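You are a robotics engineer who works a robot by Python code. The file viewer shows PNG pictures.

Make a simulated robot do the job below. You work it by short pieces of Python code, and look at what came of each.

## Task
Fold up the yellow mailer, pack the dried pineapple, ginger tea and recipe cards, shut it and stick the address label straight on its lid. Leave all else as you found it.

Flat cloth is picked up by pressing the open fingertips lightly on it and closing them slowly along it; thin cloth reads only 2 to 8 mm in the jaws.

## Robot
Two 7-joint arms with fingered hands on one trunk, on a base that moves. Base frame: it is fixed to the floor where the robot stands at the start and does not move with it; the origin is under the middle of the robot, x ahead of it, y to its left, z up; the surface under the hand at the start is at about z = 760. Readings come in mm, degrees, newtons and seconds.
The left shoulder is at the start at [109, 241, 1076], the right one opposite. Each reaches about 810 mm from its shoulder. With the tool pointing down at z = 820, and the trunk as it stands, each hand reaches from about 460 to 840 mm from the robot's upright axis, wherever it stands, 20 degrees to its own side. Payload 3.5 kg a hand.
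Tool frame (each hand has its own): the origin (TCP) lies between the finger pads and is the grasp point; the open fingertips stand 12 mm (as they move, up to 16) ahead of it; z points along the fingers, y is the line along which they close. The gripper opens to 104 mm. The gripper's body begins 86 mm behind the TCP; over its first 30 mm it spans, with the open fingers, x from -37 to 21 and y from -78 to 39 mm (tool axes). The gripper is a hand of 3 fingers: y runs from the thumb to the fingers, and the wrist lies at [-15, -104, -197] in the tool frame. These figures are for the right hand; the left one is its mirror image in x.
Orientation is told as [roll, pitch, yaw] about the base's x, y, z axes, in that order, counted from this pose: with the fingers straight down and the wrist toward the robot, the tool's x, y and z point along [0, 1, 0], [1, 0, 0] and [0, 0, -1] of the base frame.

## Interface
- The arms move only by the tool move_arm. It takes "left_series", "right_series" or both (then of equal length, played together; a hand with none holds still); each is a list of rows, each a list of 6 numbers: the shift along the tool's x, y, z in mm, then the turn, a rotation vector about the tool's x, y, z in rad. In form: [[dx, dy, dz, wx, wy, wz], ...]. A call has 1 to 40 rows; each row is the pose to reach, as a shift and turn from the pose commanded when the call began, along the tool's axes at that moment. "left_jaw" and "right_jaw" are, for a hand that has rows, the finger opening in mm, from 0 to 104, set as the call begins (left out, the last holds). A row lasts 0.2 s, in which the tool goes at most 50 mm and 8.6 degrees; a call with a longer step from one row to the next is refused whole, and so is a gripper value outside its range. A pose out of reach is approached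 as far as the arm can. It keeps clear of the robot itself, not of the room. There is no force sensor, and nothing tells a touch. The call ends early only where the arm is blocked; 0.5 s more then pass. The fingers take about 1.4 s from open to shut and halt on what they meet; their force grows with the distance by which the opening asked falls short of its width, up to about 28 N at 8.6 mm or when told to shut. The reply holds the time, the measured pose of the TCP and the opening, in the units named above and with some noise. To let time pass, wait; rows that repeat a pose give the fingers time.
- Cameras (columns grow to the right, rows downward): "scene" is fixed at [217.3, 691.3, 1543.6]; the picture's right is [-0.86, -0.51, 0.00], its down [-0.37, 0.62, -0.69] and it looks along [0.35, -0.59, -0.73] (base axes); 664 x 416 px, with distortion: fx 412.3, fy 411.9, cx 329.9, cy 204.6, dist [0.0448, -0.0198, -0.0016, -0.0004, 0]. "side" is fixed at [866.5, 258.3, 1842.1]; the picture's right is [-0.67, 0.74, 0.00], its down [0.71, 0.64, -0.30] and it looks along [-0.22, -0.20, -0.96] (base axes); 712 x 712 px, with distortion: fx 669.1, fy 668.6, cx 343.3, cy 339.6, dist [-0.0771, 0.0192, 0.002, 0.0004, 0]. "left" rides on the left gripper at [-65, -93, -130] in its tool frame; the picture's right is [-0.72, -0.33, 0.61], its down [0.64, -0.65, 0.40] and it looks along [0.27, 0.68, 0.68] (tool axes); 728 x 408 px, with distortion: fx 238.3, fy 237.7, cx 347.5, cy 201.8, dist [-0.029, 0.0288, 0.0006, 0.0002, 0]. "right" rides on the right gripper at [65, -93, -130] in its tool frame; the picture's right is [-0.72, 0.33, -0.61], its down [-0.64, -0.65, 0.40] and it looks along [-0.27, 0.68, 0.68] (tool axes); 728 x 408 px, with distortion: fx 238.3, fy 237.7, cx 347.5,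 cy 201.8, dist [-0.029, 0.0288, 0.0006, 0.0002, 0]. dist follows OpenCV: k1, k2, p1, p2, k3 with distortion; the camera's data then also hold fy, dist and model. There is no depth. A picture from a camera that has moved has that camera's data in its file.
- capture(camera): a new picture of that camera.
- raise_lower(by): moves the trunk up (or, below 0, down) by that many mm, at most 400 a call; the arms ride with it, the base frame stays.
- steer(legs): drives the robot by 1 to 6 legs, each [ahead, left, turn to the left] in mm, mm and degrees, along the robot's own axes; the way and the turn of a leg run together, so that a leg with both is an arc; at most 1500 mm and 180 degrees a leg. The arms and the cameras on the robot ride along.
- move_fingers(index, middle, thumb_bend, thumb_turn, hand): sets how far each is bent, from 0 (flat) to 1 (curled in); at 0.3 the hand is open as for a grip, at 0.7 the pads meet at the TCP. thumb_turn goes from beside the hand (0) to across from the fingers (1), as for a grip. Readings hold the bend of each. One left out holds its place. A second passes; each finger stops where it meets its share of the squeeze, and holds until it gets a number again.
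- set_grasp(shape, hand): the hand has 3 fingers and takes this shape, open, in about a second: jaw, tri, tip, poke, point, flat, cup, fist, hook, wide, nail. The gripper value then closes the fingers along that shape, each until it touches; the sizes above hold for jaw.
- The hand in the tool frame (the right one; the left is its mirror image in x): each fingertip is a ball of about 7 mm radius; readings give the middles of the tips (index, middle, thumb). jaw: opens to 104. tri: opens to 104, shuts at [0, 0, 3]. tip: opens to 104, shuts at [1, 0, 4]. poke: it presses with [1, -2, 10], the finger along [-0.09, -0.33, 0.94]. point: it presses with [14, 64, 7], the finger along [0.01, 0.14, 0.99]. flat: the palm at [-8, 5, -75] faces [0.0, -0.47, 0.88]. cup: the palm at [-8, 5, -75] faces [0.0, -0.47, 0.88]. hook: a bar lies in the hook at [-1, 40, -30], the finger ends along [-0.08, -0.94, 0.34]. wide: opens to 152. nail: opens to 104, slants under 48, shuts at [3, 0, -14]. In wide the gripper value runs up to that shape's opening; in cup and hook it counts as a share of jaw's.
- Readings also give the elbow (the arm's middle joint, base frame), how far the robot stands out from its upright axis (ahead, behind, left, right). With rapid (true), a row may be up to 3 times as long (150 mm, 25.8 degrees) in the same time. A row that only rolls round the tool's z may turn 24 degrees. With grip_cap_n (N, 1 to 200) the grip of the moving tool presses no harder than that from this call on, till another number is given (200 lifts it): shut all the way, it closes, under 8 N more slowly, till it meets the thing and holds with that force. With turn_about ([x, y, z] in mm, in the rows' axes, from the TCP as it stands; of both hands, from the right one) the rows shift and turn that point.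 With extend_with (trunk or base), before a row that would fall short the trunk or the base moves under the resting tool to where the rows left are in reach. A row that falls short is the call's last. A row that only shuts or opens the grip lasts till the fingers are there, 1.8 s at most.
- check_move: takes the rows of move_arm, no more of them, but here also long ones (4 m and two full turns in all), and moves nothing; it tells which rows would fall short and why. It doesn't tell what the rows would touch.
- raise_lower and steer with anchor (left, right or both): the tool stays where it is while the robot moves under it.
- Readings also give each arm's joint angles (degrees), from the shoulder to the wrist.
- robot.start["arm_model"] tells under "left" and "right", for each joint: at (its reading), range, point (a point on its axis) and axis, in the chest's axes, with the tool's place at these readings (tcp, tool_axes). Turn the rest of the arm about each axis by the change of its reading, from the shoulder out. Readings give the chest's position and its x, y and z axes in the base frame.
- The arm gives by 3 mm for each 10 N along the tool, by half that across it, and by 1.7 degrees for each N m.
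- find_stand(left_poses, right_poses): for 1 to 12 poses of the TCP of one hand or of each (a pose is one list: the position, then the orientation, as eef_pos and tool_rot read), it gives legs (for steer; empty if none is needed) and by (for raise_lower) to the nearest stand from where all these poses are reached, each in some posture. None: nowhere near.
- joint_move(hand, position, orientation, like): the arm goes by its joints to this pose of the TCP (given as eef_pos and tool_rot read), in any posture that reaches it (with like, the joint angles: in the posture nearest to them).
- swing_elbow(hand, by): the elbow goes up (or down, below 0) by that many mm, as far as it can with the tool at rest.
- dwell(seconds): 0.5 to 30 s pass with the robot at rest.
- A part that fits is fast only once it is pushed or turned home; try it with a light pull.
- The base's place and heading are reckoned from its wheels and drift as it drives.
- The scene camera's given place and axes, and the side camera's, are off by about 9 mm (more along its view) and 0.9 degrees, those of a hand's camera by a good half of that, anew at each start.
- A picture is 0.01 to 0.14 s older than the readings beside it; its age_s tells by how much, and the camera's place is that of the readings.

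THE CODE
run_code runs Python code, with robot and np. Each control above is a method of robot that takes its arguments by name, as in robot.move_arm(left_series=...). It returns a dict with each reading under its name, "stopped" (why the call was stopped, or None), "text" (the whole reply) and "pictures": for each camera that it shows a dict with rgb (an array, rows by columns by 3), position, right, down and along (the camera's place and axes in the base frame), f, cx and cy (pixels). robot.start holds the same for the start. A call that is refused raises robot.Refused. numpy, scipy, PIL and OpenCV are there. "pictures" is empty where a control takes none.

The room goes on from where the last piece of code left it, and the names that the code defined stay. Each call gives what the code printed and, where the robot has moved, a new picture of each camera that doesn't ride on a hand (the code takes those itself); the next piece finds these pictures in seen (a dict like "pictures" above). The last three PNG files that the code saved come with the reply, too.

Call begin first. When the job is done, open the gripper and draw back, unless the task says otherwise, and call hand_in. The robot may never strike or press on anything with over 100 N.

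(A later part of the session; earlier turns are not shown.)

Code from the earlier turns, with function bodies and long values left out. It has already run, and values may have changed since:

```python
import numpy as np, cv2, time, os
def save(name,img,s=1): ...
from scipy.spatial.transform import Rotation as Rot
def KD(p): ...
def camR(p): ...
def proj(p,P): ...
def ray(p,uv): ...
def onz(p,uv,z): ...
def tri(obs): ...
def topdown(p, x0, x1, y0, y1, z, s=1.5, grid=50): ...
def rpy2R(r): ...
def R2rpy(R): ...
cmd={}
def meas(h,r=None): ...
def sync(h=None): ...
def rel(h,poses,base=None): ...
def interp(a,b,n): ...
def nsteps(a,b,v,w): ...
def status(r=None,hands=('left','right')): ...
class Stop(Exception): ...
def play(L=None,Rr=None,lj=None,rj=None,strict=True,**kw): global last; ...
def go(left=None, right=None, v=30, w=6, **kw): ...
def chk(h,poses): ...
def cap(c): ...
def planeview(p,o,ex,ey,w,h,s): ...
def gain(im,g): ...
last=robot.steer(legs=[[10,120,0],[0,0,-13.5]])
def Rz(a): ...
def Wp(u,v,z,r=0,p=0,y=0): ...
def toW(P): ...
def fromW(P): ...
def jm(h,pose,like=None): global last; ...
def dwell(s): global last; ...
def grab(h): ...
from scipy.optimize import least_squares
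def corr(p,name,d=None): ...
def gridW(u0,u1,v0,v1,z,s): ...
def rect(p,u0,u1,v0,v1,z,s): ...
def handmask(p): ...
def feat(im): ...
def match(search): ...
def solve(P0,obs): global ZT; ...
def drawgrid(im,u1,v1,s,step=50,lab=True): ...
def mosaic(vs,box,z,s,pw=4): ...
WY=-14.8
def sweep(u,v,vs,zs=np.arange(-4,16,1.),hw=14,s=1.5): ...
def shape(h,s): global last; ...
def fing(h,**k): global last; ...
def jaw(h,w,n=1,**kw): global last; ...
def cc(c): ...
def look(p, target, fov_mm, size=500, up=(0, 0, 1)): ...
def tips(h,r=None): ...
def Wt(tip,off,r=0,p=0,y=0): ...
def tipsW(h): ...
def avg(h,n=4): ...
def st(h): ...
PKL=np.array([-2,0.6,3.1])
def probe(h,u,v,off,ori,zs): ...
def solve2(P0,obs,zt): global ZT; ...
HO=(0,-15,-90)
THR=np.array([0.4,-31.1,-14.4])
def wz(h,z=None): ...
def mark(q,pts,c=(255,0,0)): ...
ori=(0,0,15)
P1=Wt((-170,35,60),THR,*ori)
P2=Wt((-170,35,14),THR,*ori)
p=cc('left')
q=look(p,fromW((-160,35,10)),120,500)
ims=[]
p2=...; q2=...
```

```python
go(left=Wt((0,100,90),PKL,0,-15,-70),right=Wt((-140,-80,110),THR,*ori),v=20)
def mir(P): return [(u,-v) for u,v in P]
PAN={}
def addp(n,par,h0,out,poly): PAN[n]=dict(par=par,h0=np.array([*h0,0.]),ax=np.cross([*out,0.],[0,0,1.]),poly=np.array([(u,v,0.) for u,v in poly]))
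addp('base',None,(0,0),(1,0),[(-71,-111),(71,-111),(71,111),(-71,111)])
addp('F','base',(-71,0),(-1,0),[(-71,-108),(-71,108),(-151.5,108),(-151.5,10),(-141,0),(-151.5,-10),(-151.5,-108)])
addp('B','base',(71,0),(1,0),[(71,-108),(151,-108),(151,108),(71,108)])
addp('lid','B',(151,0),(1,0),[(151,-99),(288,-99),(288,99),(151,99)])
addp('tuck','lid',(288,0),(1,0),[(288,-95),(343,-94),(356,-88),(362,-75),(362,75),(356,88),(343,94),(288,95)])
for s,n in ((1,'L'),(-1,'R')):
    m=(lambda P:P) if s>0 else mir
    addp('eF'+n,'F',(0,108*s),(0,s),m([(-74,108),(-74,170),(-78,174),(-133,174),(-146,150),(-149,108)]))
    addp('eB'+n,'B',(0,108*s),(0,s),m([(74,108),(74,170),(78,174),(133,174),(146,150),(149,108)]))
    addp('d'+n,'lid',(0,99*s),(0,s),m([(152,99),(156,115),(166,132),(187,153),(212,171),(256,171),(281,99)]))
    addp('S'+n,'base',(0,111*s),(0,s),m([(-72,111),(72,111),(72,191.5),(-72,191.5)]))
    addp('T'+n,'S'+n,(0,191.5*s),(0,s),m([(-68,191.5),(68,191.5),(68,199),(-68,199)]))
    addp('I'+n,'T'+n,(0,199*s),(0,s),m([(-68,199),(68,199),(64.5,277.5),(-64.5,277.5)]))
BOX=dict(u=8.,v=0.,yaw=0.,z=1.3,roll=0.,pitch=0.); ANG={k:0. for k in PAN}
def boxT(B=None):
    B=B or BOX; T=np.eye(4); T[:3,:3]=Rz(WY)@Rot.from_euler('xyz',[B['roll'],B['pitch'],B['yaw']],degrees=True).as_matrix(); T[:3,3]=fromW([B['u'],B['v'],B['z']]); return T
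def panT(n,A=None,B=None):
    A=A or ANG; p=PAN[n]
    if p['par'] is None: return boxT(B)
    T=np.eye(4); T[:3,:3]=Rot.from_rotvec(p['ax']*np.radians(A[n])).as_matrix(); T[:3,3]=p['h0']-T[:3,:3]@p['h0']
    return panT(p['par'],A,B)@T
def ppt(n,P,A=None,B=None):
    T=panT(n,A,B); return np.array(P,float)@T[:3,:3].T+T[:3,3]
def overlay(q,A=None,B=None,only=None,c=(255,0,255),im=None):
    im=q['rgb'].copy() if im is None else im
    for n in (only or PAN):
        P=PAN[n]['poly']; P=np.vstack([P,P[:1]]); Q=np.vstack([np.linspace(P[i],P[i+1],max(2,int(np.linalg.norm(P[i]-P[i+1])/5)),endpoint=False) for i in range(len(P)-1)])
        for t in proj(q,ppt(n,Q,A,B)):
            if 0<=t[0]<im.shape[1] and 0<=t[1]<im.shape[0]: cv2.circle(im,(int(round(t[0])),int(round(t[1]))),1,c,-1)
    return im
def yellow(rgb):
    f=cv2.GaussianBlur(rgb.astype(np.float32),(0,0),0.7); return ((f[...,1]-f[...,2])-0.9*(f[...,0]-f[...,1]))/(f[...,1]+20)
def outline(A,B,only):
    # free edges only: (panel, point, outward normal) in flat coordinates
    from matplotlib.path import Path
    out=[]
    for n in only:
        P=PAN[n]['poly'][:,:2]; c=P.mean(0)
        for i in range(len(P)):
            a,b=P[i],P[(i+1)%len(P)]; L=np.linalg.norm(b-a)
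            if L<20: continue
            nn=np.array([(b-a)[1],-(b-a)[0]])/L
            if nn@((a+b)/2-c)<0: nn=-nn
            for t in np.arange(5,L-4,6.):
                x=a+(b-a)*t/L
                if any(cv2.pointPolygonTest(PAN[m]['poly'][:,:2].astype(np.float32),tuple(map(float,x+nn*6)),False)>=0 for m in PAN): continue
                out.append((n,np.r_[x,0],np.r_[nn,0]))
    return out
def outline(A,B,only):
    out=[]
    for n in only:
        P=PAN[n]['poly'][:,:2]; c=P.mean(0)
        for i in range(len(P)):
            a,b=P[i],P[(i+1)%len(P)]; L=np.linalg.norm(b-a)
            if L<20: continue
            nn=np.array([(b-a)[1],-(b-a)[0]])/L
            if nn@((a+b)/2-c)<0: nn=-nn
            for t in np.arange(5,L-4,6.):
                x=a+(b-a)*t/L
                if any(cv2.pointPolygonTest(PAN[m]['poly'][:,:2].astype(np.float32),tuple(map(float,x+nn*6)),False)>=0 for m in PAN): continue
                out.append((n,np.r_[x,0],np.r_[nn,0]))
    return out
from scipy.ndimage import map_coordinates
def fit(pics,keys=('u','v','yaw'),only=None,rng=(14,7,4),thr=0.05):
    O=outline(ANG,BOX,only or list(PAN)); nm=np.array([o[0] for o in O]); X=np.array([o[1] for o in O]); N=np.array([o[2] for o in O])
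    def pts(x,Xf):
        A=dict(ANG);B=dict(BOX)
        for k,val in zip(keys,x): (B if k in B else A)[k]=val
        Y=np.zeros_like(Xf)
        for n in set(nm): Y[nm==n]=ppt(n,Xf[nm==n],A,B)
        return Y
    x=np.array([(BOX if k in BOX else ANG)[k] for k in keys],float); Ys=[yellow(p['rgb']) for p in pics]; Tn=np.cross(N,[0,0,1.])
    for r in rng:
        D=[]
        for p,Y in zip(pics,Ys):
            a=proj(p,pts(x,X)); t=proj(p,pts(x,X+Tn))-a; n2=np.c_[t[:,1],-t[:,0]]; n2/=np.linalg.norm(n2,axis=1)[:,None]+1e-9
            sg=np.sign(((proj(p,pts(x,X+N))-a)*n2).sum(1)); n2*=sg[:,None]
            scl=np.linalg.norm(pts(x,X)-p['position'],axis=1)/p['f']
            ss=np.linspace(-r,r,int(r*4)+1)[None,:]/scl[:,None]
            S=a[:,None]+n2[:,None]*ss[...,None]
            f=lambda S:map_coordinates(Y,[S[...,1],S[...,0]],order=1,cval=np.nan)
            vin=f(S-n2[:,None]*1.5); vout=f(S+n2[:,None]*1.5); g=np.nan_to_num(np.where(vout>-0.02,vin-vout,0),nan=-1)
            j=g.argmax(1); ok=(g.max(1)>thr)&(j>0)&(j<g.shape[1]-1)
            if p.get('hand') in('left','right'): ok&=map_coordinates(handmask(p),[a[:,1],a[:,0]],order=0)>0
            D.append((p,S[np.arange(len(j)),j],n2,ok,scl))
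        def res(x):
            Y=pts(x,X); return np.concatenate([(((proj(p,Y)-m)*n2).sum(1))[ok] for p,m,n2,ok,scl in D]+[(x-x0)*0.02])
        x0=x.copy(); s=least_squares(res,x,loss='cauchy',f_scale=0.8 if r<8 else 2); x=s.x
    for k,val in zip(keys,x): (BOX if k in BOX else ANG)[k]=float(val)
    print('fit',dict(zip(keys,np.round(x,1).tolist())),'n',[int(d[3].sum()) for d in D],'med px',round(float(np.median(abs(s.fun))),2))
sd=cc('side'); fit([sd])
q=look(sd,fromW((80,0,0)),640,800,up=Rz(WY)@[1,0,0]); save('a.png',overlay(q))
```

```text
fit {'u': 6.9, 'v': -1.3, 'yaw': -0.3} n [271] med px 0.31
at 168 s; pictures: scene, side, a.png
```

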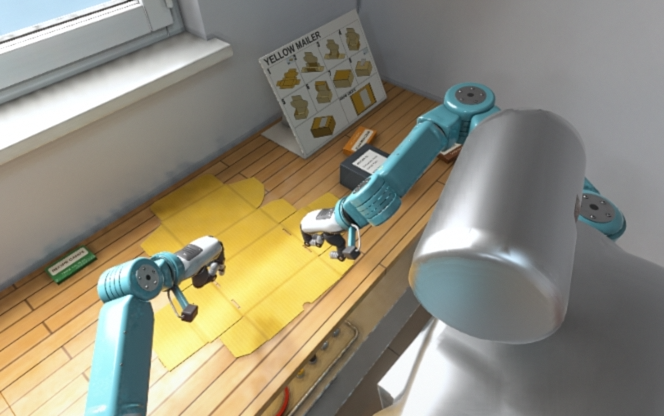

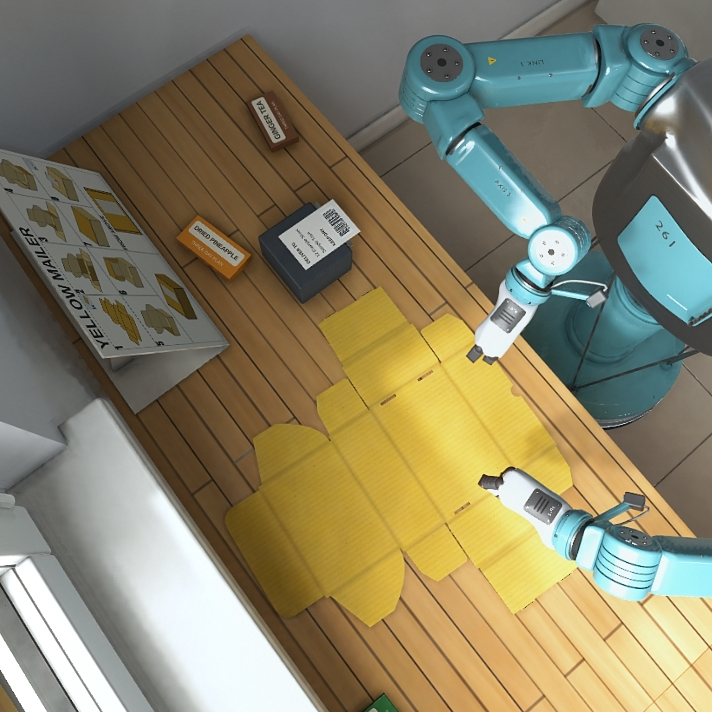

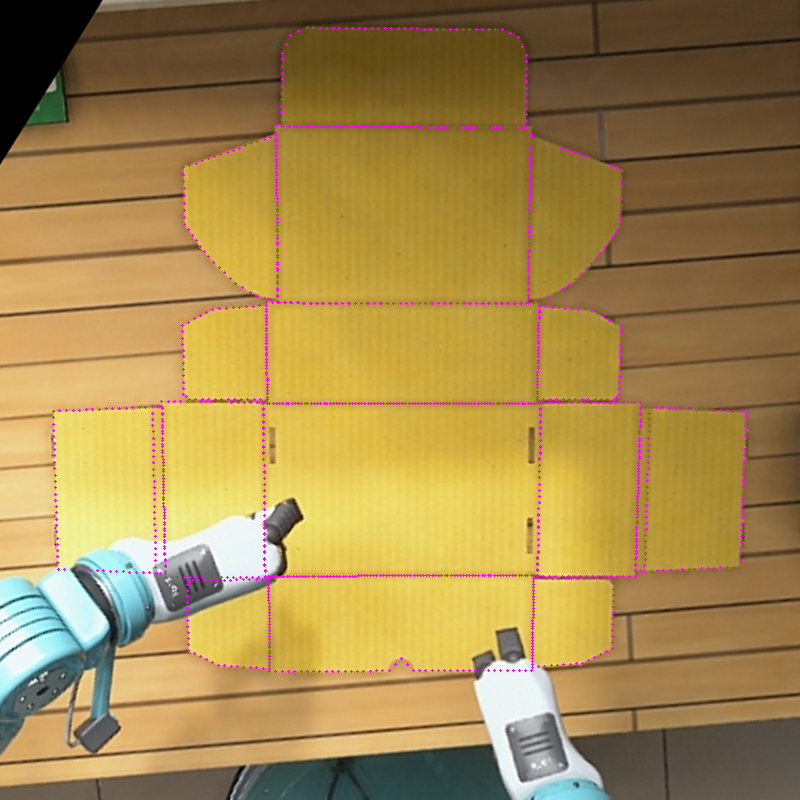

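```python
shape('right','poke'); dwell(1.5); print(last['right_fingertips'])
PKR=np.array([2.,0.6,3.1]); PK={'left':PKL,'right':PKR}
def Bt(tip,off,r=0,p=0,y=0,B=None):
    # tip in box coordinates (u,v along the box, z over the bench); orientation relative to the box yaw
    B=B or BOX; w=Rz(B['yaw'])@np.array([tip[0],tip[1],0.])+[B['u'],B['v'],tip[2]]
    return Wt(w,off,r,p,y+B['yaw'])
def toB(P,B=None):
    B=B or BOX; return (toW(P)-[B['u'],B['v'],0])@Rz(B['yaw'])
def two(z,B=None,u=110,v=85): return dict(left=Bt((u,v,z),PKL,0,-15,-40,B),right=Bt((u,-v,z),PKR,0,-15,40,B))
go(**two(60),v=30); go(**two(18),v=20); go(**two(6.5),v=5); st('left'); st('right')
B1=dict(BOX,u=-80,v=30,yaw=2.5)
go(**two(6.5,B1),v=10); st('left'); st('right')
BOX.update(B1); sd=cc('side'); fit([sd])
q=look(sd,fromW((0,0,0)),700,700,up=Rz(WY)@[1,0,0]); save('a.png',overlay(q))
```

```text
[[2.0, -0.1, 2.6], [-9.1, -3.9, -47.3], [5.6, -3.0, -42.0]]
left tips [[117.3, 81.3, 11.0], [112.3, 101.3, 57.6], [103.7, 89.5, 51.6]] err [ 0.4 -1.   3.6] 0.3 loc [[-2.8, 1.0, 2.3], [9.1, -2.9, -47.1], [-5.4, -3.4, -41.0]] w 0.1
right tips [[114.3, -88.2, 9.2], [110.1, -106.9, 56.7], [102.4, -94.2, 51.8]] err [ 0.  -0.3  2.7] 0.2 loc [[2.6, -1.6, 2.5], [-9.1, -3.9, -47.3], [5.6, -3.0, -42.0]] w 0.0
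left tips [[24.5, 120.0, 10.8], [20.3, 137.7, 58.2], [12.3, 125.6, 52.2]] err [ 0.6 -1.   4.3] 0.6 loc [[-2.4, -1.9, 2.4], [9.1, -2.9, -47.1], [-5.4, -3.4, -41.0]] w 0.1
right tips [[31.1, -48.8, 9.2], [27.4, -68.1, 56.2], [19.2, -55.8, 51.2]] err [-0.6  1.9  2.2] 0.3 loc [[2.8, -1.0, 2.1], [-9.1, -3.9, -47.3], [5.6, -3.0, -42.0]] w 0.0
fit {'u': -74.9, 'v': 30.9, 'yaw': 1.7} n [24] med px 0.73
at 178 s; pictures: scene, side, a.png
```

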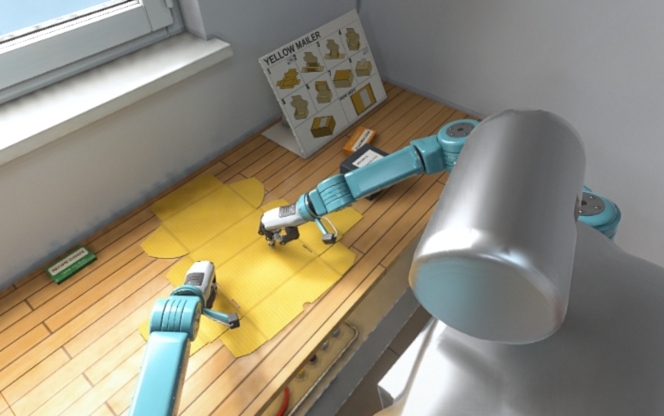

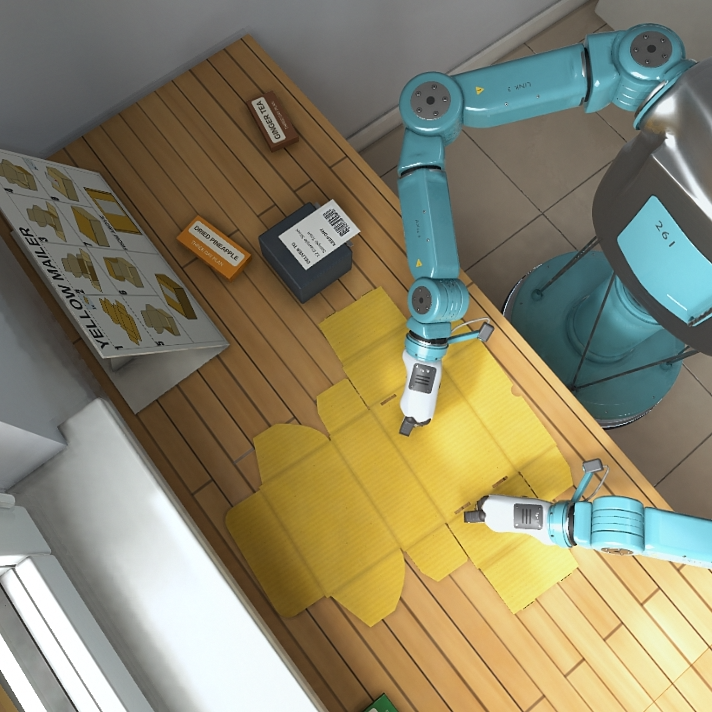

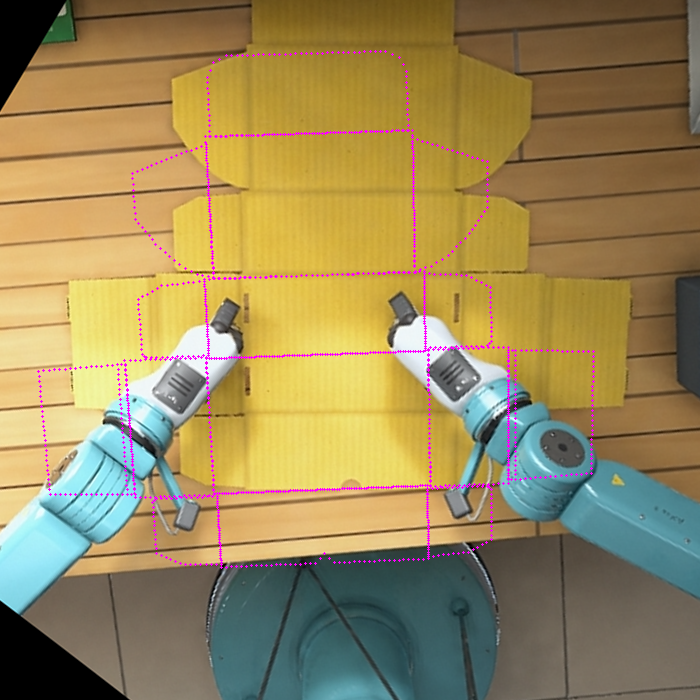

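```python
go(**two(40,B1),v=15)
BOX.update(u=6.9,v=-1.3,yaw=-0.3); fit([cc('side')])
def two2(z,B=None,d=0): return dict(left=Bt((77.5+d,183+d,z),PKL,0,-15,-20,B),right=Bt((77.5+d,-179.5-d,z),PKR,0,-15,20,B))
go(**two2(45,d=7),v=30); go(**two2(15,d=7),v=15); go(**two2(5.5,d=7),v=5); st('left'); st('right')
go(**two2(5.5),v=4)
B1=dict(BOX,u=-40,v=15,yaw=1.5)
go(**two2(5.5,B1),v=6); st('left'); st('right')
BOX.update(B1); sd=cc('side'); fit([sd])
q=look(sd,fromW((0,0,0)),700,700,up=Rz(WY)@[1,0,0]); save('a.png',overlay(q))
```

```text
fit {'u': 6.4, 'v': -1.2, 'yaw': -0.3} n [272] med px 0.55
left tips [[91.8, 189.9, 4.5], [80.4, 205.1, 52.3], [76.4, 191.1, 46.3]] err [ 0.3  0.5 -0.7] 0.1 loc [[-1.2, 0.1, 3.2], [9.1, -2.9, -47.1], [-5.4, -3.4, -41.0]] w 0.1
right tips [[86.8, -187.8, 4.8], [75.4, -203.8, 52.6], [72.5, -189.2, 47.8]] err [-2.1  0.9 -0.3] 0.4 loc [[1.8, -0.7, 3.1], [-9.1, -3.9, -47.3], [5.6, -3.0, -42.0]] w 0.0
left tips [[32.2, 200.1, 6.3], [20.4, 216.1, 53.9], [16.9, 202.0, 47.9]] err [0.  0.2 1. ] 0.4 loc [[-2.3, 0.1, 3.1], [9.1, -2.9, -47.1], [-5.4, -3.4, -41.0]] w 0.1
right tips [[41.0, -160.6, 6.4], [28.3, -177.7, 53.7], [25.1, -163.1, 48.8]] err [-1.4  1.6  0.8] 0.5 loc [[2.1, 0.9, 3.1], [-9.1, -3.9, -47.3], [5.6, -3.0, -42.0]] w 0.0
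fit {'u': -40.7, 'v': 14.7, 'yaw': 1.7} n [251] med px 0.58
at 186 s; pictures: scene, side, a.png
```

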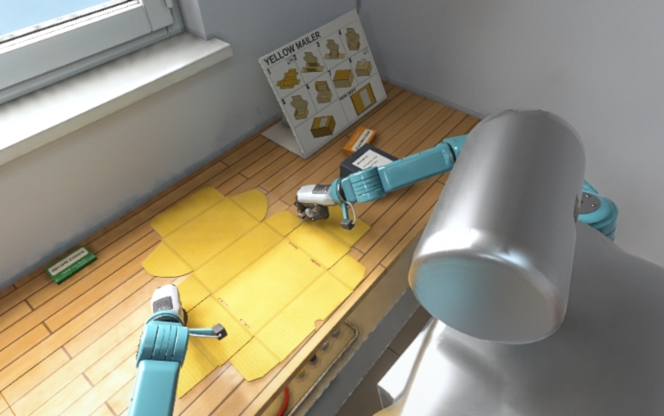

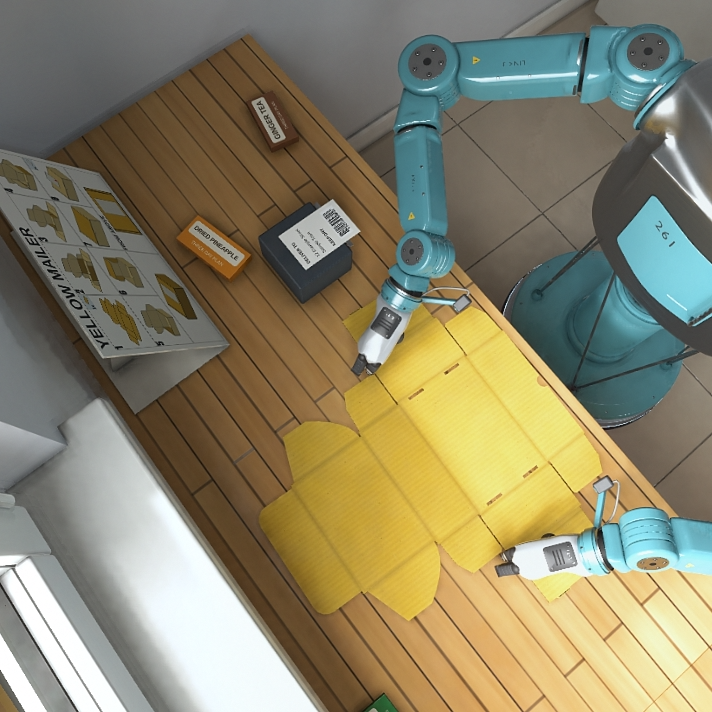

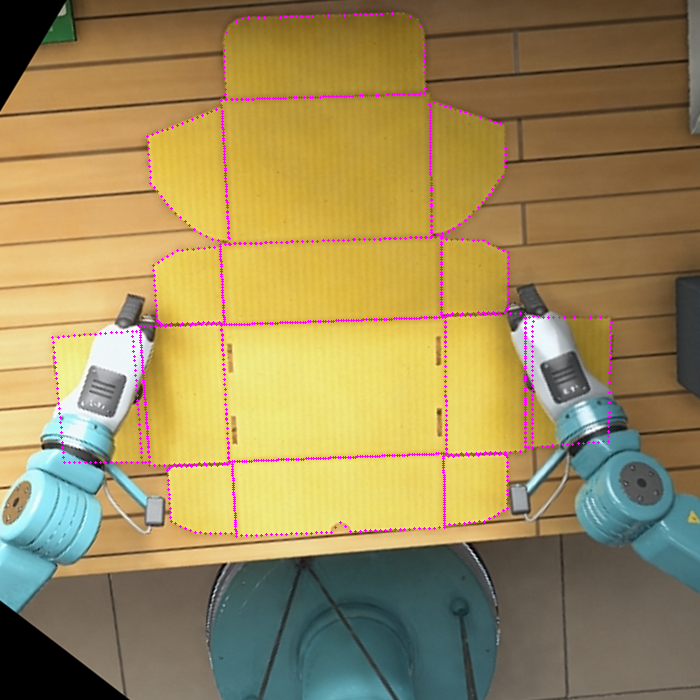

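```python
B1=dict(BOX,u=-165,v=50,yaw=4.5)
go(**two2(5.5,B1),v=8); st('left'); st('right')
go(**two2(5.5,B1,d=4),v=4); go(**two2(110,B1,d=20),v=25)
BOX.update(B1); sd=cc('side'); fit([sd]); status()
q=look(sd,fromW((-80,30,0)),700,700,up=Rz(WY)@[1,0,0]); save('a.png',overlay(q))
```

```text
left tips [[-105.5, 238.7, 8.5], [-114.9, 253.6, 55.6], [-117.7, 239.4, 49.5]] err [0.  0.1 2.5] 0.2 loc [[-2.9, -2.4, 1.7], [9.1, -2.9, -47.1], [-5.4, -3.4, -41.0]] w 0.1
right tips [[-82.3, -125.1, 8.5], [-85.5, -140.7, 55.0], [-89.4, -126.4, 50.1]] err [-0.4 -0.6  2.1] 0.4 loc [[3.9, -7.1, 0.0], [-9.1, -3.9, -47.3], [5.6, -3.0, -42.0]] w 0.0
fit {'u': -171.0, 'v': 48.3, 'yaw': 3.8} n [227] med px 0.7
left [610.5, 568.7, 872.2] [0.1, -14.8, -30.4] w 0.1 err [-0.  -0.3 -0.6] 0.2 q [49.3, 76.6, -39.0, 134.0, 46.2, -53.9, 44.4]
right [537.0, 170.6, 873.2] [-0.2, -15.3, 9.9] w 0.0 err [-0.7  2.3  0.4] 0.4 q [94.0, 55.1, -86.7, 131.2, 36.1, -61.5, 65.0]
t 193.2 stopped None
at 193 s; pictures: scene, side, a.png
```

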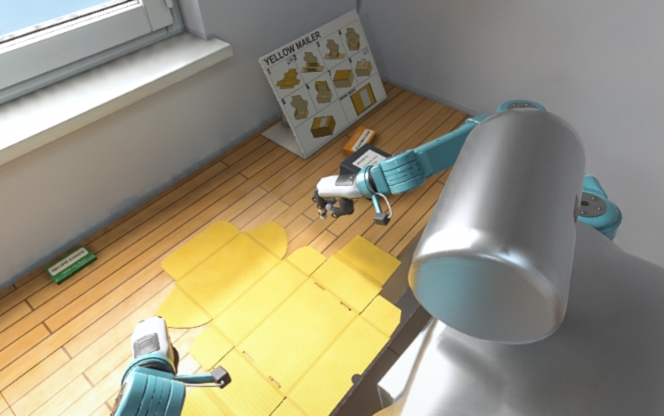

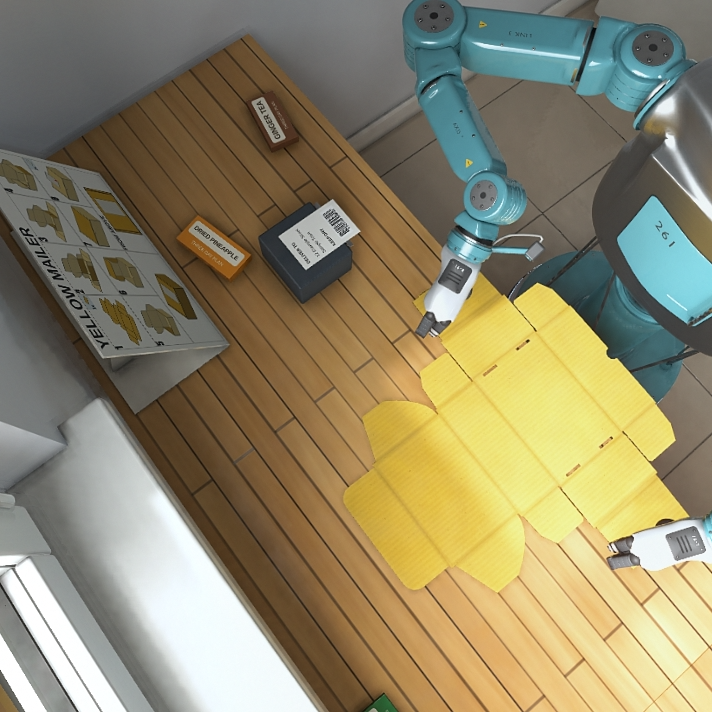

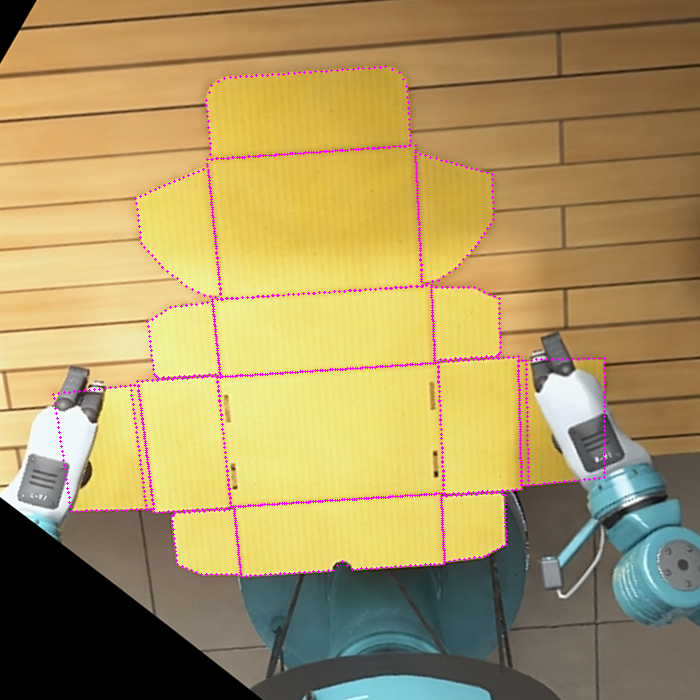

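```python
go(left=Bt((60,200,170),PKL,0,-15,-30),right=Bt((60,-200,170),PKR,0,-15,30),v=25)
last=robot.steer(legs=[[-176,38,2.3]]); dwell(0.6); sync(); status(); print(last['robot x, y, heading'])
hv=[]
for a,b in [((-30,220,150,0,0,-40),(-30,-220,150,0,0,40)),((60,200,170,0,0,-70),(60,-200,170,0,0,70))]:
    go(left=Bt(a[:3],PKL,*a[3:]),right=Bt(b[:3],PKR,*b[3:]),v=30,w=7); dwell(0.8)
    hv+=[cc('left'),cc('right')]
sd=cc('side'); fit([sd]); Bs=dict(BOX)
for p in hv: fit([p]); BOX.update(Bs)
fit(hv); Bh=dict(BOX); print(Bs,Bh)
save('a.png',np.hstack([overlay(hv[0]),overlay(hv[1])]))
```

```text
left [396.6, 670.4, 933.1] [-0.2, -14.8, -38.3] w 0.1 err [0. 0. 0.] 0.0 q [54.1, 88.0, -33.6, 138.7, 69.8, -48.0, 30.8]
right [336.9, 269.7, 933.0] [-0.1, -15.3, 21.4] w 0.0 err [0. 0. 0.] 0.0 q [101.6, 63.2, -81.7, 139.0, 53.8, -58.6, 53.5]
t 196.8 stopped None
[-117.8, 500.4, -11.0]
fit {'u': -170.9, 'v': 48.4, 'yaw': 3.8} n [255] med px 0.6
fit {'u': -172.9, 'v': 53.5, 'yaw': 3.9} n [166] med px 0.66
fit {'u': -173.9, 'v': 49.8, 'yaw': 3.8} n [181] med px 0.22
fit {'u': -173.2, 'v': 52.1, 'yaw': 3.7} n [188] med px 0.48
fit {'u': -173.4, 'v': 51.1, 'yaw': 4.1} n [192] med px 0.46
fit {'u': -173.1, 'v': 50.9, 'yaw': 3.9} n [157, 177, 200, 194] med px 0.68
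{'u': -170.89279690839848, 'v': 48.425116714489874, 'yaw': 3.79379811392761, 'z': 1.3, 'roll': 0.0, 'pitch': 0.0} {'u': -173.08651749261935, 'v': 50.94423859799066, 'yaw': 3.894965290215069, 'z': 1.3, 'roll': 0.0, 'pitch': 0.0}
at 202 s; pictures: scene, side, a.png
```

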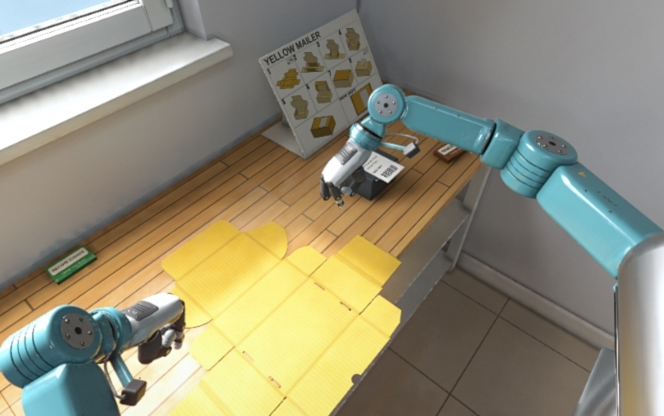

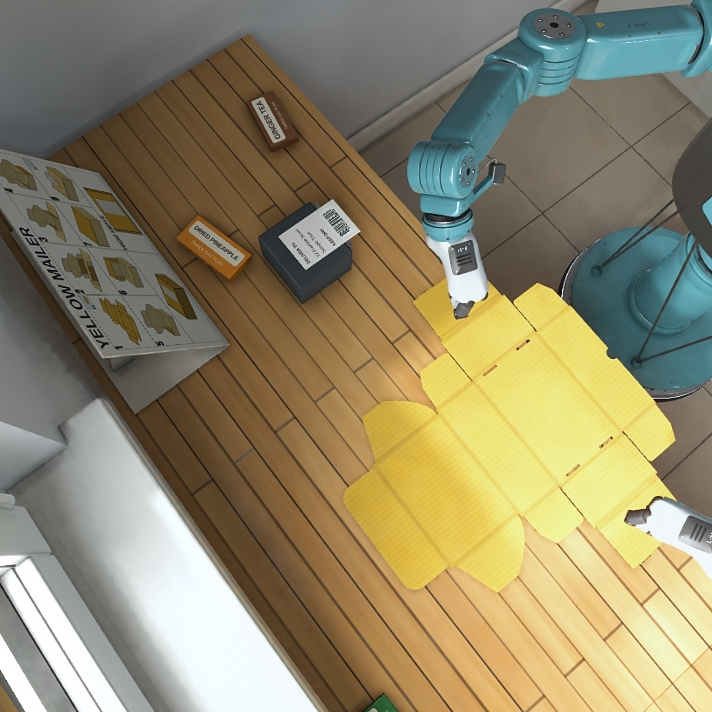

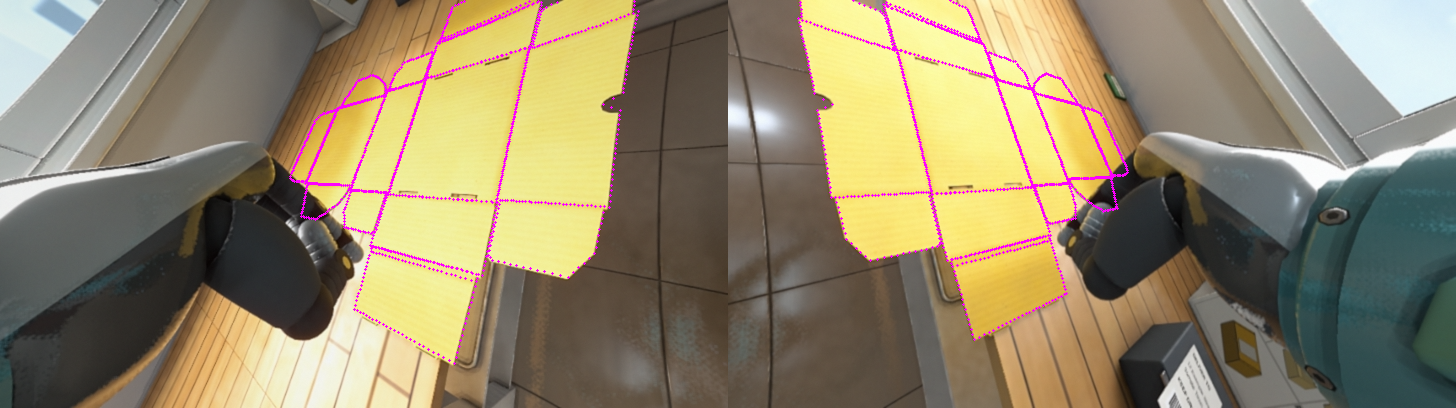

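```python
DR=dict(t=fromW([Bh['u'],Bh['v'],0])-fromW([Bs['u'],Bs['v'],0]))
def cc(c):
    p=corr(cap(c),c); p['hand']=c
    if c in('side','scene'): p['position']=p['position']+DR['t']
    return p
WO=fromW([Bh['u'],Bh['v'],0]); WY=WY+Bh['yaw']; BOX.update(u=0.,v=0.,yaw=0.); print(WO,WY)
go(right=Bt((-120,-120,120),PKR,0,-20,15),left=Bt((-5,60,60),PKL,*HO),v=30,w=7)
shape('right','nail'); jaw('right',46); dwell(2); fing('right',index=1.0); dwell(1); st('right')
go(left=Bt((-5,60,16),PKL,*HO),v=20); go(left=Bt((-5,60,6),PKL,*HO),v=5); st('left')
def arcF(a,r,off=8.3):
    a=np.radians(a); return (-71-r*np.cos(a)-off*np.sin(a),1.3+r*np.sin(a)-off*np.cos(a))
oriF=(0,-20,10)
def TF(u,z,v=-28): return Bt((u,v,z),THR,*oriF)
pl=[TF(-178,60),TF(-178,-12),TF(-143,-12)]
print(chk('right',pl)[:300])
```

```text
[470.8820135  387.22791939 760.        ] -10.905034709784932
right tips [[-135.0, -130.1, 178.6], [-125.8, -140.6, 170.7], [-143.8, -136.9, 131.1]] err [10.4 -4.7  4. ] 3.4 loc [[4.2, -6.2, -56.9], [-8.6, -3.5, -47.6], [0.9, -31.3, -15.3]] w 33.9
left tips [[-3.7, 58.2, 9.9], [7.3, 74.5, 57.6], [-7.2, 73.3, 51.5]] err [ 1.5 -2.   4. ] 0.4 loc [[-2.2, 0.4, 3.1], [9.1, -2.9, -47.1], [-5.4, -3.4, -41.0]] w 0.1
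every row is in reach
right fingertips at the last pose, as now bent (base frame): [[337.0, 384.0, 800.0], [343.0, 370.0, 790.0], [327.0, 379.0, 751.0]]
at 213 s; pictures: scene, side
```

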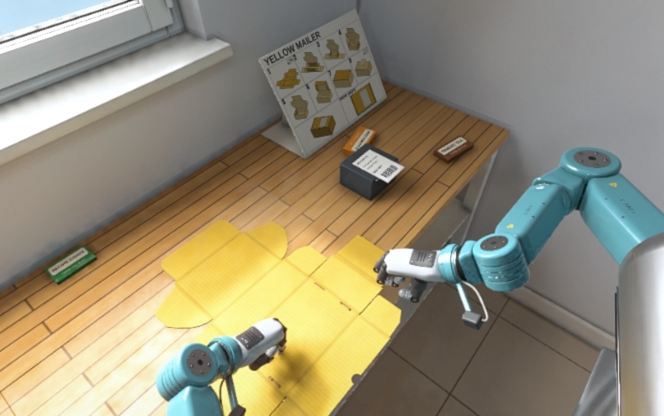

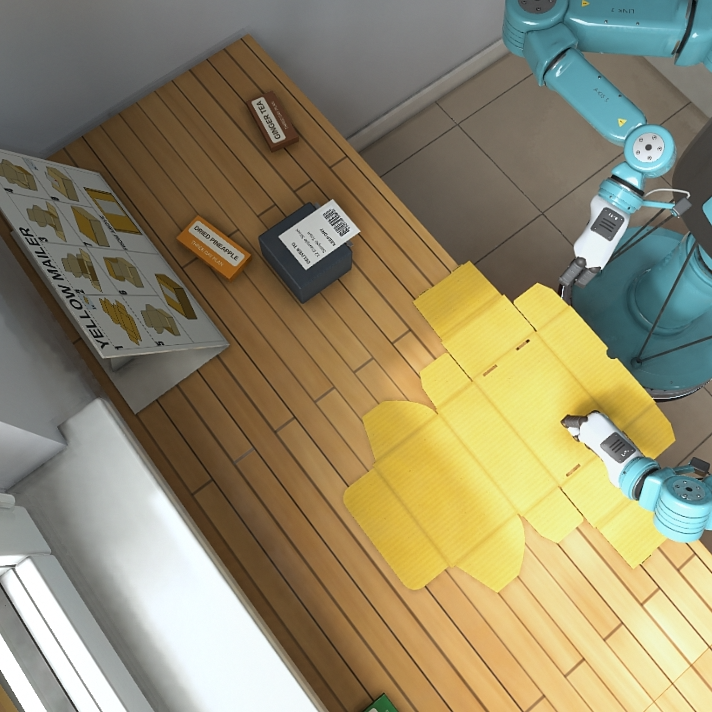

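```python
print(last['right_joint angles'])
def play(L=None,Rr=None,lj=None,rj=None,strict=True,**kw):
    global last
    n=len(L or Rr)
    for i in range(0,n,40):
        a=dict(kw)
        if L: a['left_series']=rel('left',L[i:i+40])
        if Rr: a['right_series']=rel('right',Rr[i:i+40])
        if lj is not None and i==0: a['left_jaw']=lj
        if rj is not None and i==0: a['right_jaw']=rj
        last=robot.move_arm(**a)
        if L: cmd['left']=(np.array(L[i:i+40][-1][0],float),L[i:i+40][-1][1])
        if Rr: cmd['right']=(np.array(Rr[i:i+40][-1][0],float),Rr[i:i+40][-1][1])
        extra=last['text'].split('chest axes')[-1].split('\n',1)[1:] 
        extra=extra[0].strip() if extra else ''
        if extra: print('NOTE:',extra)
        if last['stopped'] or 'short' in extra or 'reach' in extra:
            if L: sync('left')
            if Rr: sync('right')
            if strict: raise Stop(last['stopped'] or extra)
            return last
    return last
def cmdtips(h):
    t=robot.check_move(**{h+'_series':[[0,0,0,0,0,0]]})['text']
    import re,json
    return np.array(json.loads(re.search(r'\[\[.*\]\]',t).group(0)))
go(left=Bt((-5,60,40),PKL,*HO),v=15)
last=robot.raise_lower(by=100); print(last['text'][-400:]); dwell(0.6); sync(); status()
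for h in ('left','right'): print(cmdtips(h)-tips(h))
print(chk('right',pl)[:300])
```

```text
[91.2, 54.1, -85.5, 143.8, 26.6, -76.4, 76.5]
, -3.5, -47.6], [0.9, -31.3, -15.3]]
right_joint angles: [56.1, 45.1, -51.9, 136.2, 26.2, -80.9, 53.0]
right_elbow: [51.6, 21.0, 1033.9]
trunk travel left (down, up): [-274.0, 480.0]
robot x, y, heading: [-117.6, 498.1, -10.9]
stands out: [656.0, 240.0, 344.0, 512.0]
chest position: [-62.9, 489.1, 1179.3]
chest axes: [[0.9712, -0.1854, -0.1499], [0.1875, 0.9823, -0.0001], [0.1473, -0.028, 0.9887]]
left [480.6, 446.2, 902.2] [0.1, -15.3, -100.8] w 0.1 err [0. 0. 0.] 0.0 q [66.0, 9.2, -29.1, 50.4, 79.4, -84.7, -71.4]
right [339.6, 283.0, 985.8] [-0.2, -18.9, 7.3] w 35.1 err [0. 0. 0.] 0.0 q [56.2, 45.2, -51.9, 136.2, 26.2, -80.8, 53.0]
t 216.7 stopped None
[[-0.03190552 -0.10366275  0.99707711]
 [-0.31183315 -0.47028372  1.11932706]
 [-0.86665303 -0.07137799  1.15946518]]
[[-1.5559949  -0.16448048  0.09048256]
 [-1.08413202 -0.25345374 -0.72807886]
 [-0.19168372  0.44661449 -0.1334304 ]]
every row is in reach
right fingertips at the last pose, as now bent (base frame): [[333.0, 391.0, 797.0], [338.0, 377.0, 787.0], [324.0, 387.0, 748.0]]
at 217 s; pictures: scene, side
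```

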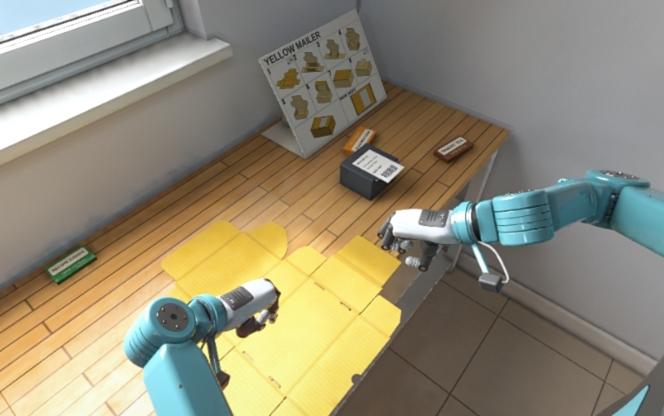

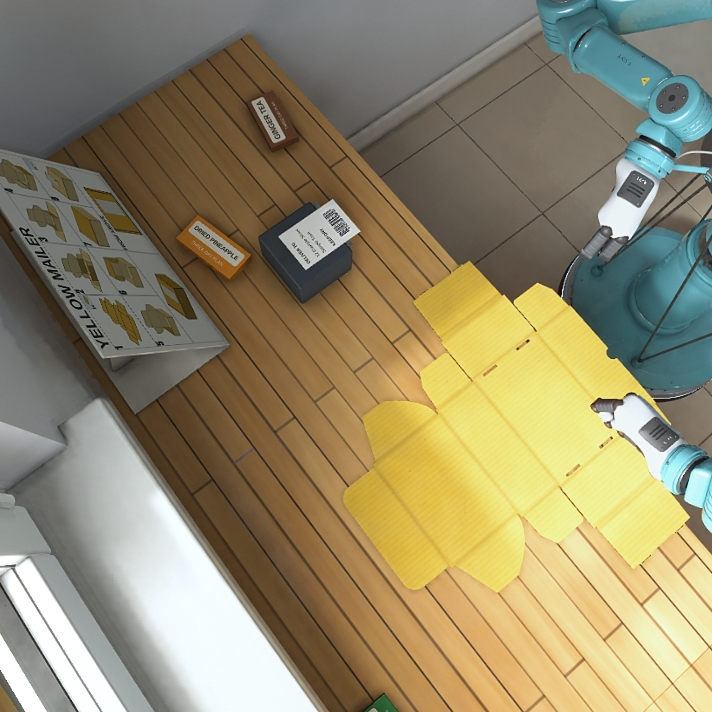

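```python
def resync(h=None):
    for k in ([h] if h else ['left','right']):
        sync(k); p,R=cmd[k]
        cmd[k]=((cmdtips(k)-np.array(last[k+'_fingertips'])@R.T).mean(0),R)
last=robot.raise_lower(by=-45); dwell(0.6); resync(); status()
HO=(0,-20,-80)
c1=chk('left',[Bt((-5,60,60),PKL,*HO),Bt((-5,60,6),PKL,*HO)]); c2=chk('right',pl+[TF(*arcF(a,70)) for a in (45,90,130)])
print(c1[:200]); print(c2[:200])
if c1.startswith('every') and c2.startswith('every'):
    go(left=Bt((-5,60,16),PKL,*HO),v=20); go(left=Bt((-5,60,6),PKL,*HO),v=5); st('left')
    go(right=pl[0],v=25); go(right=pl[1],v=15); st('right'); go(right=pl[2],v=8); st('right')
    p=cc('left'); q=look(p,fromW((-110,-28,20)),200,500)
    p2=cc('right'); q2=look(p2,fromW((-140,-28,0)),200,500)
    save('a.png',np.hstack([mark(q,tips('right')),mark(q2,tips('right'))])); status()
```

```text
left [480.2, 447.6, 857.4] [-0.2, -14.7, -100.8] w 0.1 err [ 0.1  1.3 -0.8] 0.0 q [63.2, 7.2, -20.6, 58.3, 71.3, -89.8, -68.3]
right [338.5, 282.3, 940.5] [-0.2, -18.9, 7.3] w 35.1 err [-0.2 -0.7 -0. ] 0.0 q [43.7, 34.6, -35.3, 139.4, 22.2, -89.3, 39.3]
t 218.6 stopped None
every row is in reach
left fingertips at the last pose, as now bent (base frame): [[478.0, 449.0, 766.0], [489.0, 467.0, 812.0], [474.0, 465.0, 806.0]]
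every row is in reach
right fingertips at the last pose, as now bent (base frame): [[443.0, 370.0, 870.0], [448.0, 356.0, 860.0], [434.0, 366.0, 821.0]]
left tips [[-4.5, 63.8, 8.8], [4.2, 83.7, 55.3], [-9.8, 79.5, 49.3]] err [2.1 1.1 3.5] 0.7 loc [[-3.1, -2.4, 2.7], [9.1, -2.9, -47.1], [-5.4, -3.4, -41.0]] w 0.1
right tips [[-167.8, -24.1, 37.3], [-160.5, -36.6, 28.2], [-177.2, -30.2, -11.7]] err [ 1.4 -2.5 -0.6] 0.5 loc [[5.0, -5.1, -57.9], [-8.6, -3.5, -47.6], [0.9, -31.3, -15.3]] w 35.1
right tips [[-135.3, -23.5, 38.0], [-128.0, -36.0, 28.9], [-144.7, -29.5, -10.9]] err [-1.2 -1.8  0.1] 0.4 loc [[5.0, -5.1, -57.9], [-8.6, -3.5, -47.6], [0.9, -31.3, -15.3]] w 35.1
left [480.4, 447.1, 771.7] [0.3, -20.9, -90.9] w 0.1 err [ 1.1 -1.6  3. ] 0.9 q [51.4, 7.1, -16.7, 57.6, 71.0, -76.0, -74.6]
right [357.8, 384.3, 745.2] [-0.2, -19.7, -0.6] w 35.1 err [-1.5 -1.5  0.1] 0.4 q [30.3, 18.3, -60.3, 110.2, -20.3, -69.6, 58.0]
t 225.5 stopped None
at 226 s; pictures: scene, side, a.png
```

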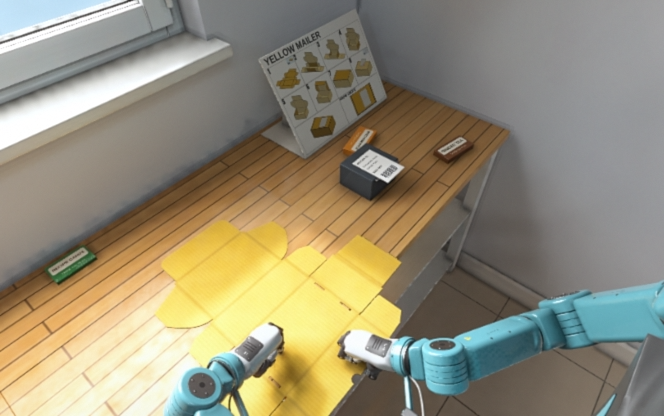

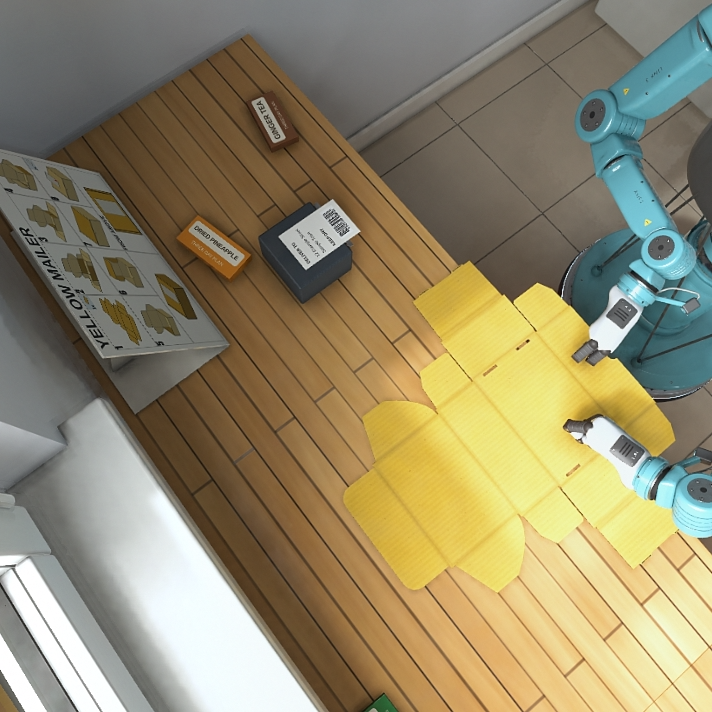

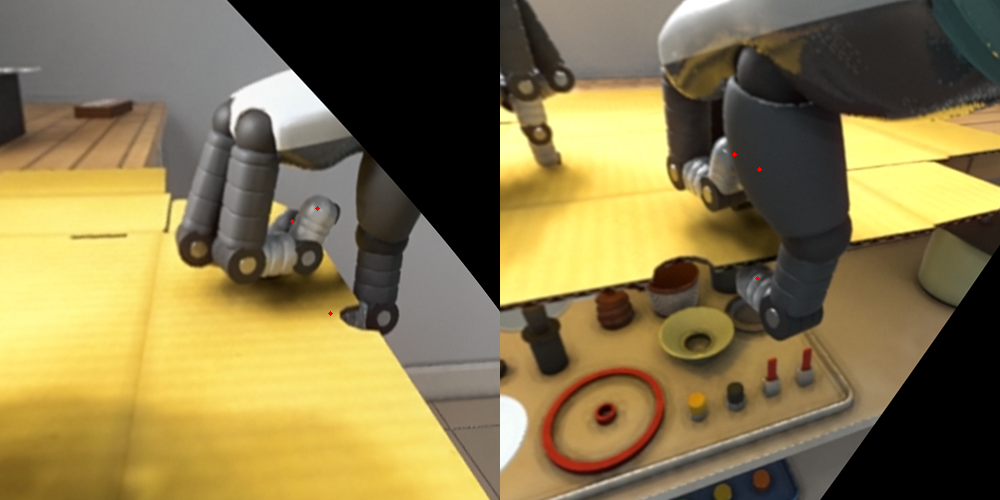

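```python
def view(p,tgt,fov,size=500,ov=True,only=None,up=(0,0,1)):
    q=look(p,fromW(tgt),fov,size,up)
    return overlay(q,only=only) if ov else q['rgb']
go(right=[TF(*arcF(a,72)) for a in range(0,51,5)],v=10); dwell(0.5); st('right'); st('left')
ANG['F']=50; p=cc('left'); fit([p],keys=('F',),only=['F','eFR']); i1=view(p,(-100,-28,30),220)
go(right=[TF(*arcF(a,72)) for a in range(45,-4,-5)],v=10); dwell(1); 
p=cc('left'); ANG['F']=25; i2=view(p,(-100,-28,30),220)
save('a.png',np.hstack([i1,i2]))
```

```text
right tips [[-114.5, -23.1, 101.2], [-107.2, -35.6, 92.1], [-123.9, -29.1, 51.2]] err [ 0.8 -1.5  0.4] 0.3 loc [[5.0, -5.1, -57.9], [-8.6, -3.5, -47.6], [0.8, -32.0, -14.6]] w 36.5
left tips [[-2.2, 58.3, 12.7], [4.3, 81.9, 58.2], [-9.6, 77.7, 52.2]] err [ 2.5 -0.9  6.5] 1.2 loc [[-1.8, 1.4, 3.2], [9.1, -2.9, -47.1], [-5.4, -3.4, -41.0]] w 0.1
fit {'F': 52.0} n [27] med px 2.11
at 232 s; pictures: scene, side, a.png
```

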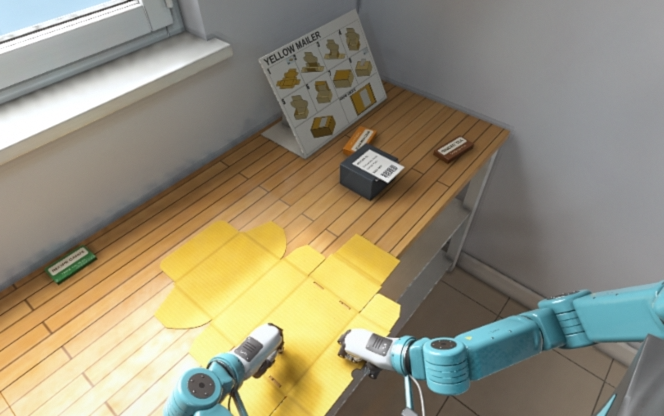

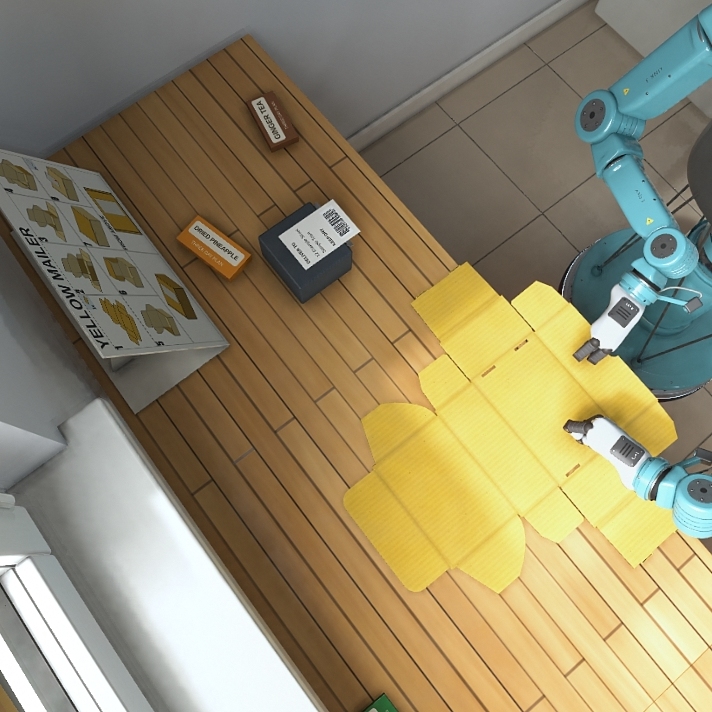

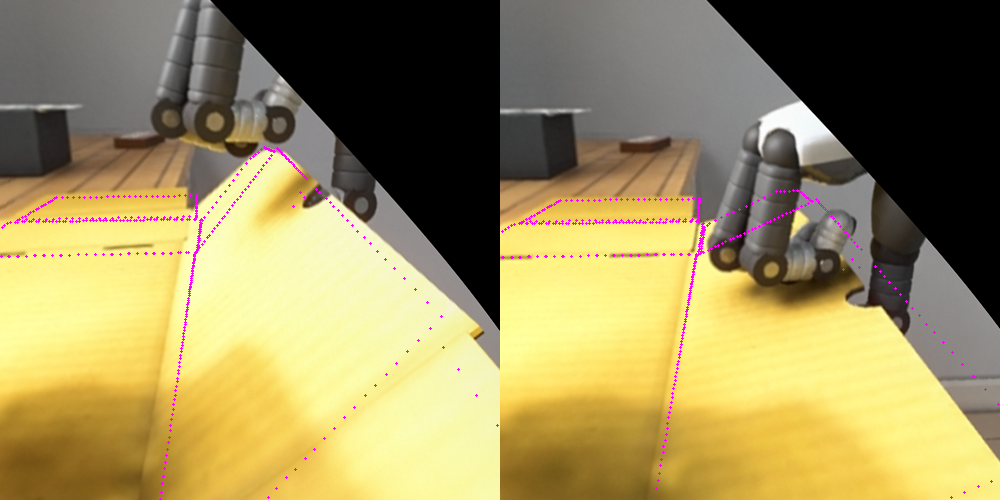

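```python
go(left=Bt((-5,60,20),PKL,*HO),v=8); ANG['F']=8; sd=cc('side'); fit([sd],only=[n for n in PAN if n not in('F','eFL','eFR')])
go(left=[Bt((-30,62,18),PKL,*HO)],v=10); go(left=Bt((-30,62,5),PKL,*HO),v=5); st('left')
go(right=[TF(*arcF(a,72)) for a in range(5,56,5)]+[TF(*arcF(a,69)) for a in range(60,91,5)],v=10); dwell(0.5); st('right'); st('left')
ANG['F']=90; p=cc('left'); i1=view(p,(-70,-28,40),220)
go(right=[TF(-100,78),TF(-130,85),TF(-170,100)],v=8); dwell(1)
p=cc('left'); ANG['F']=60; fit([p],keys=('F',),only=['F','eFR'],rng=(25,10,4)); i2=view(p,(-70,-28,40),220)
dwell(10); p=cc('left');fit([p],keys=('F',),only=['F','eFR'],rng=(10,4)); i3=view(p,(-70,-28,40),220)
save('a.png',np.hstack([i1,i2,i3]))
```

```text
fit {'u': 1.9, 'v': -0.6, 'yaw': 0.5} n [209] med px 0.31
left tips [[-26.6, 60.6, 9.9], [-20.6, 84.0, 55.3], [-34.5, 79.7, 49.3]] err [1.2 0.2 4.5] 0.9 loc [[-1.4, 1.5, 3.0], [9.1, -2.9, -47.1], [-5.4, -3.4, -41.0]] w 0.1
right tips [[-69.2, -23.2, 119.2], [-62.5, -35.8, 108.7], [-78.8, -29.2, 68.9]] err [-0.4 -0.3 -0.8] 0.3 loc [[5.0, -5.1, -57.9], [-8.5, -4.7, -46.6], [1.0, -32.4, -14.4]] w 36.3
left tips [[-28.0, 60.4, 9.1], [-21.2, 84.1, 54.8], [-35.1, 79.7, 48.8]] err [0.7 0.3 4. ] 0.9 loc [[-2.3, 1.5, 3.3], [9.1, -2.9, -47.1], [-5.4, -3.4, -41.0]] w 0.1
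fit {'F': 59.3} n [15] med px 1.7
fit {'F': 55.1} n [15] med px 2.49
at 254 s; pictures: scene, side, a.png
```

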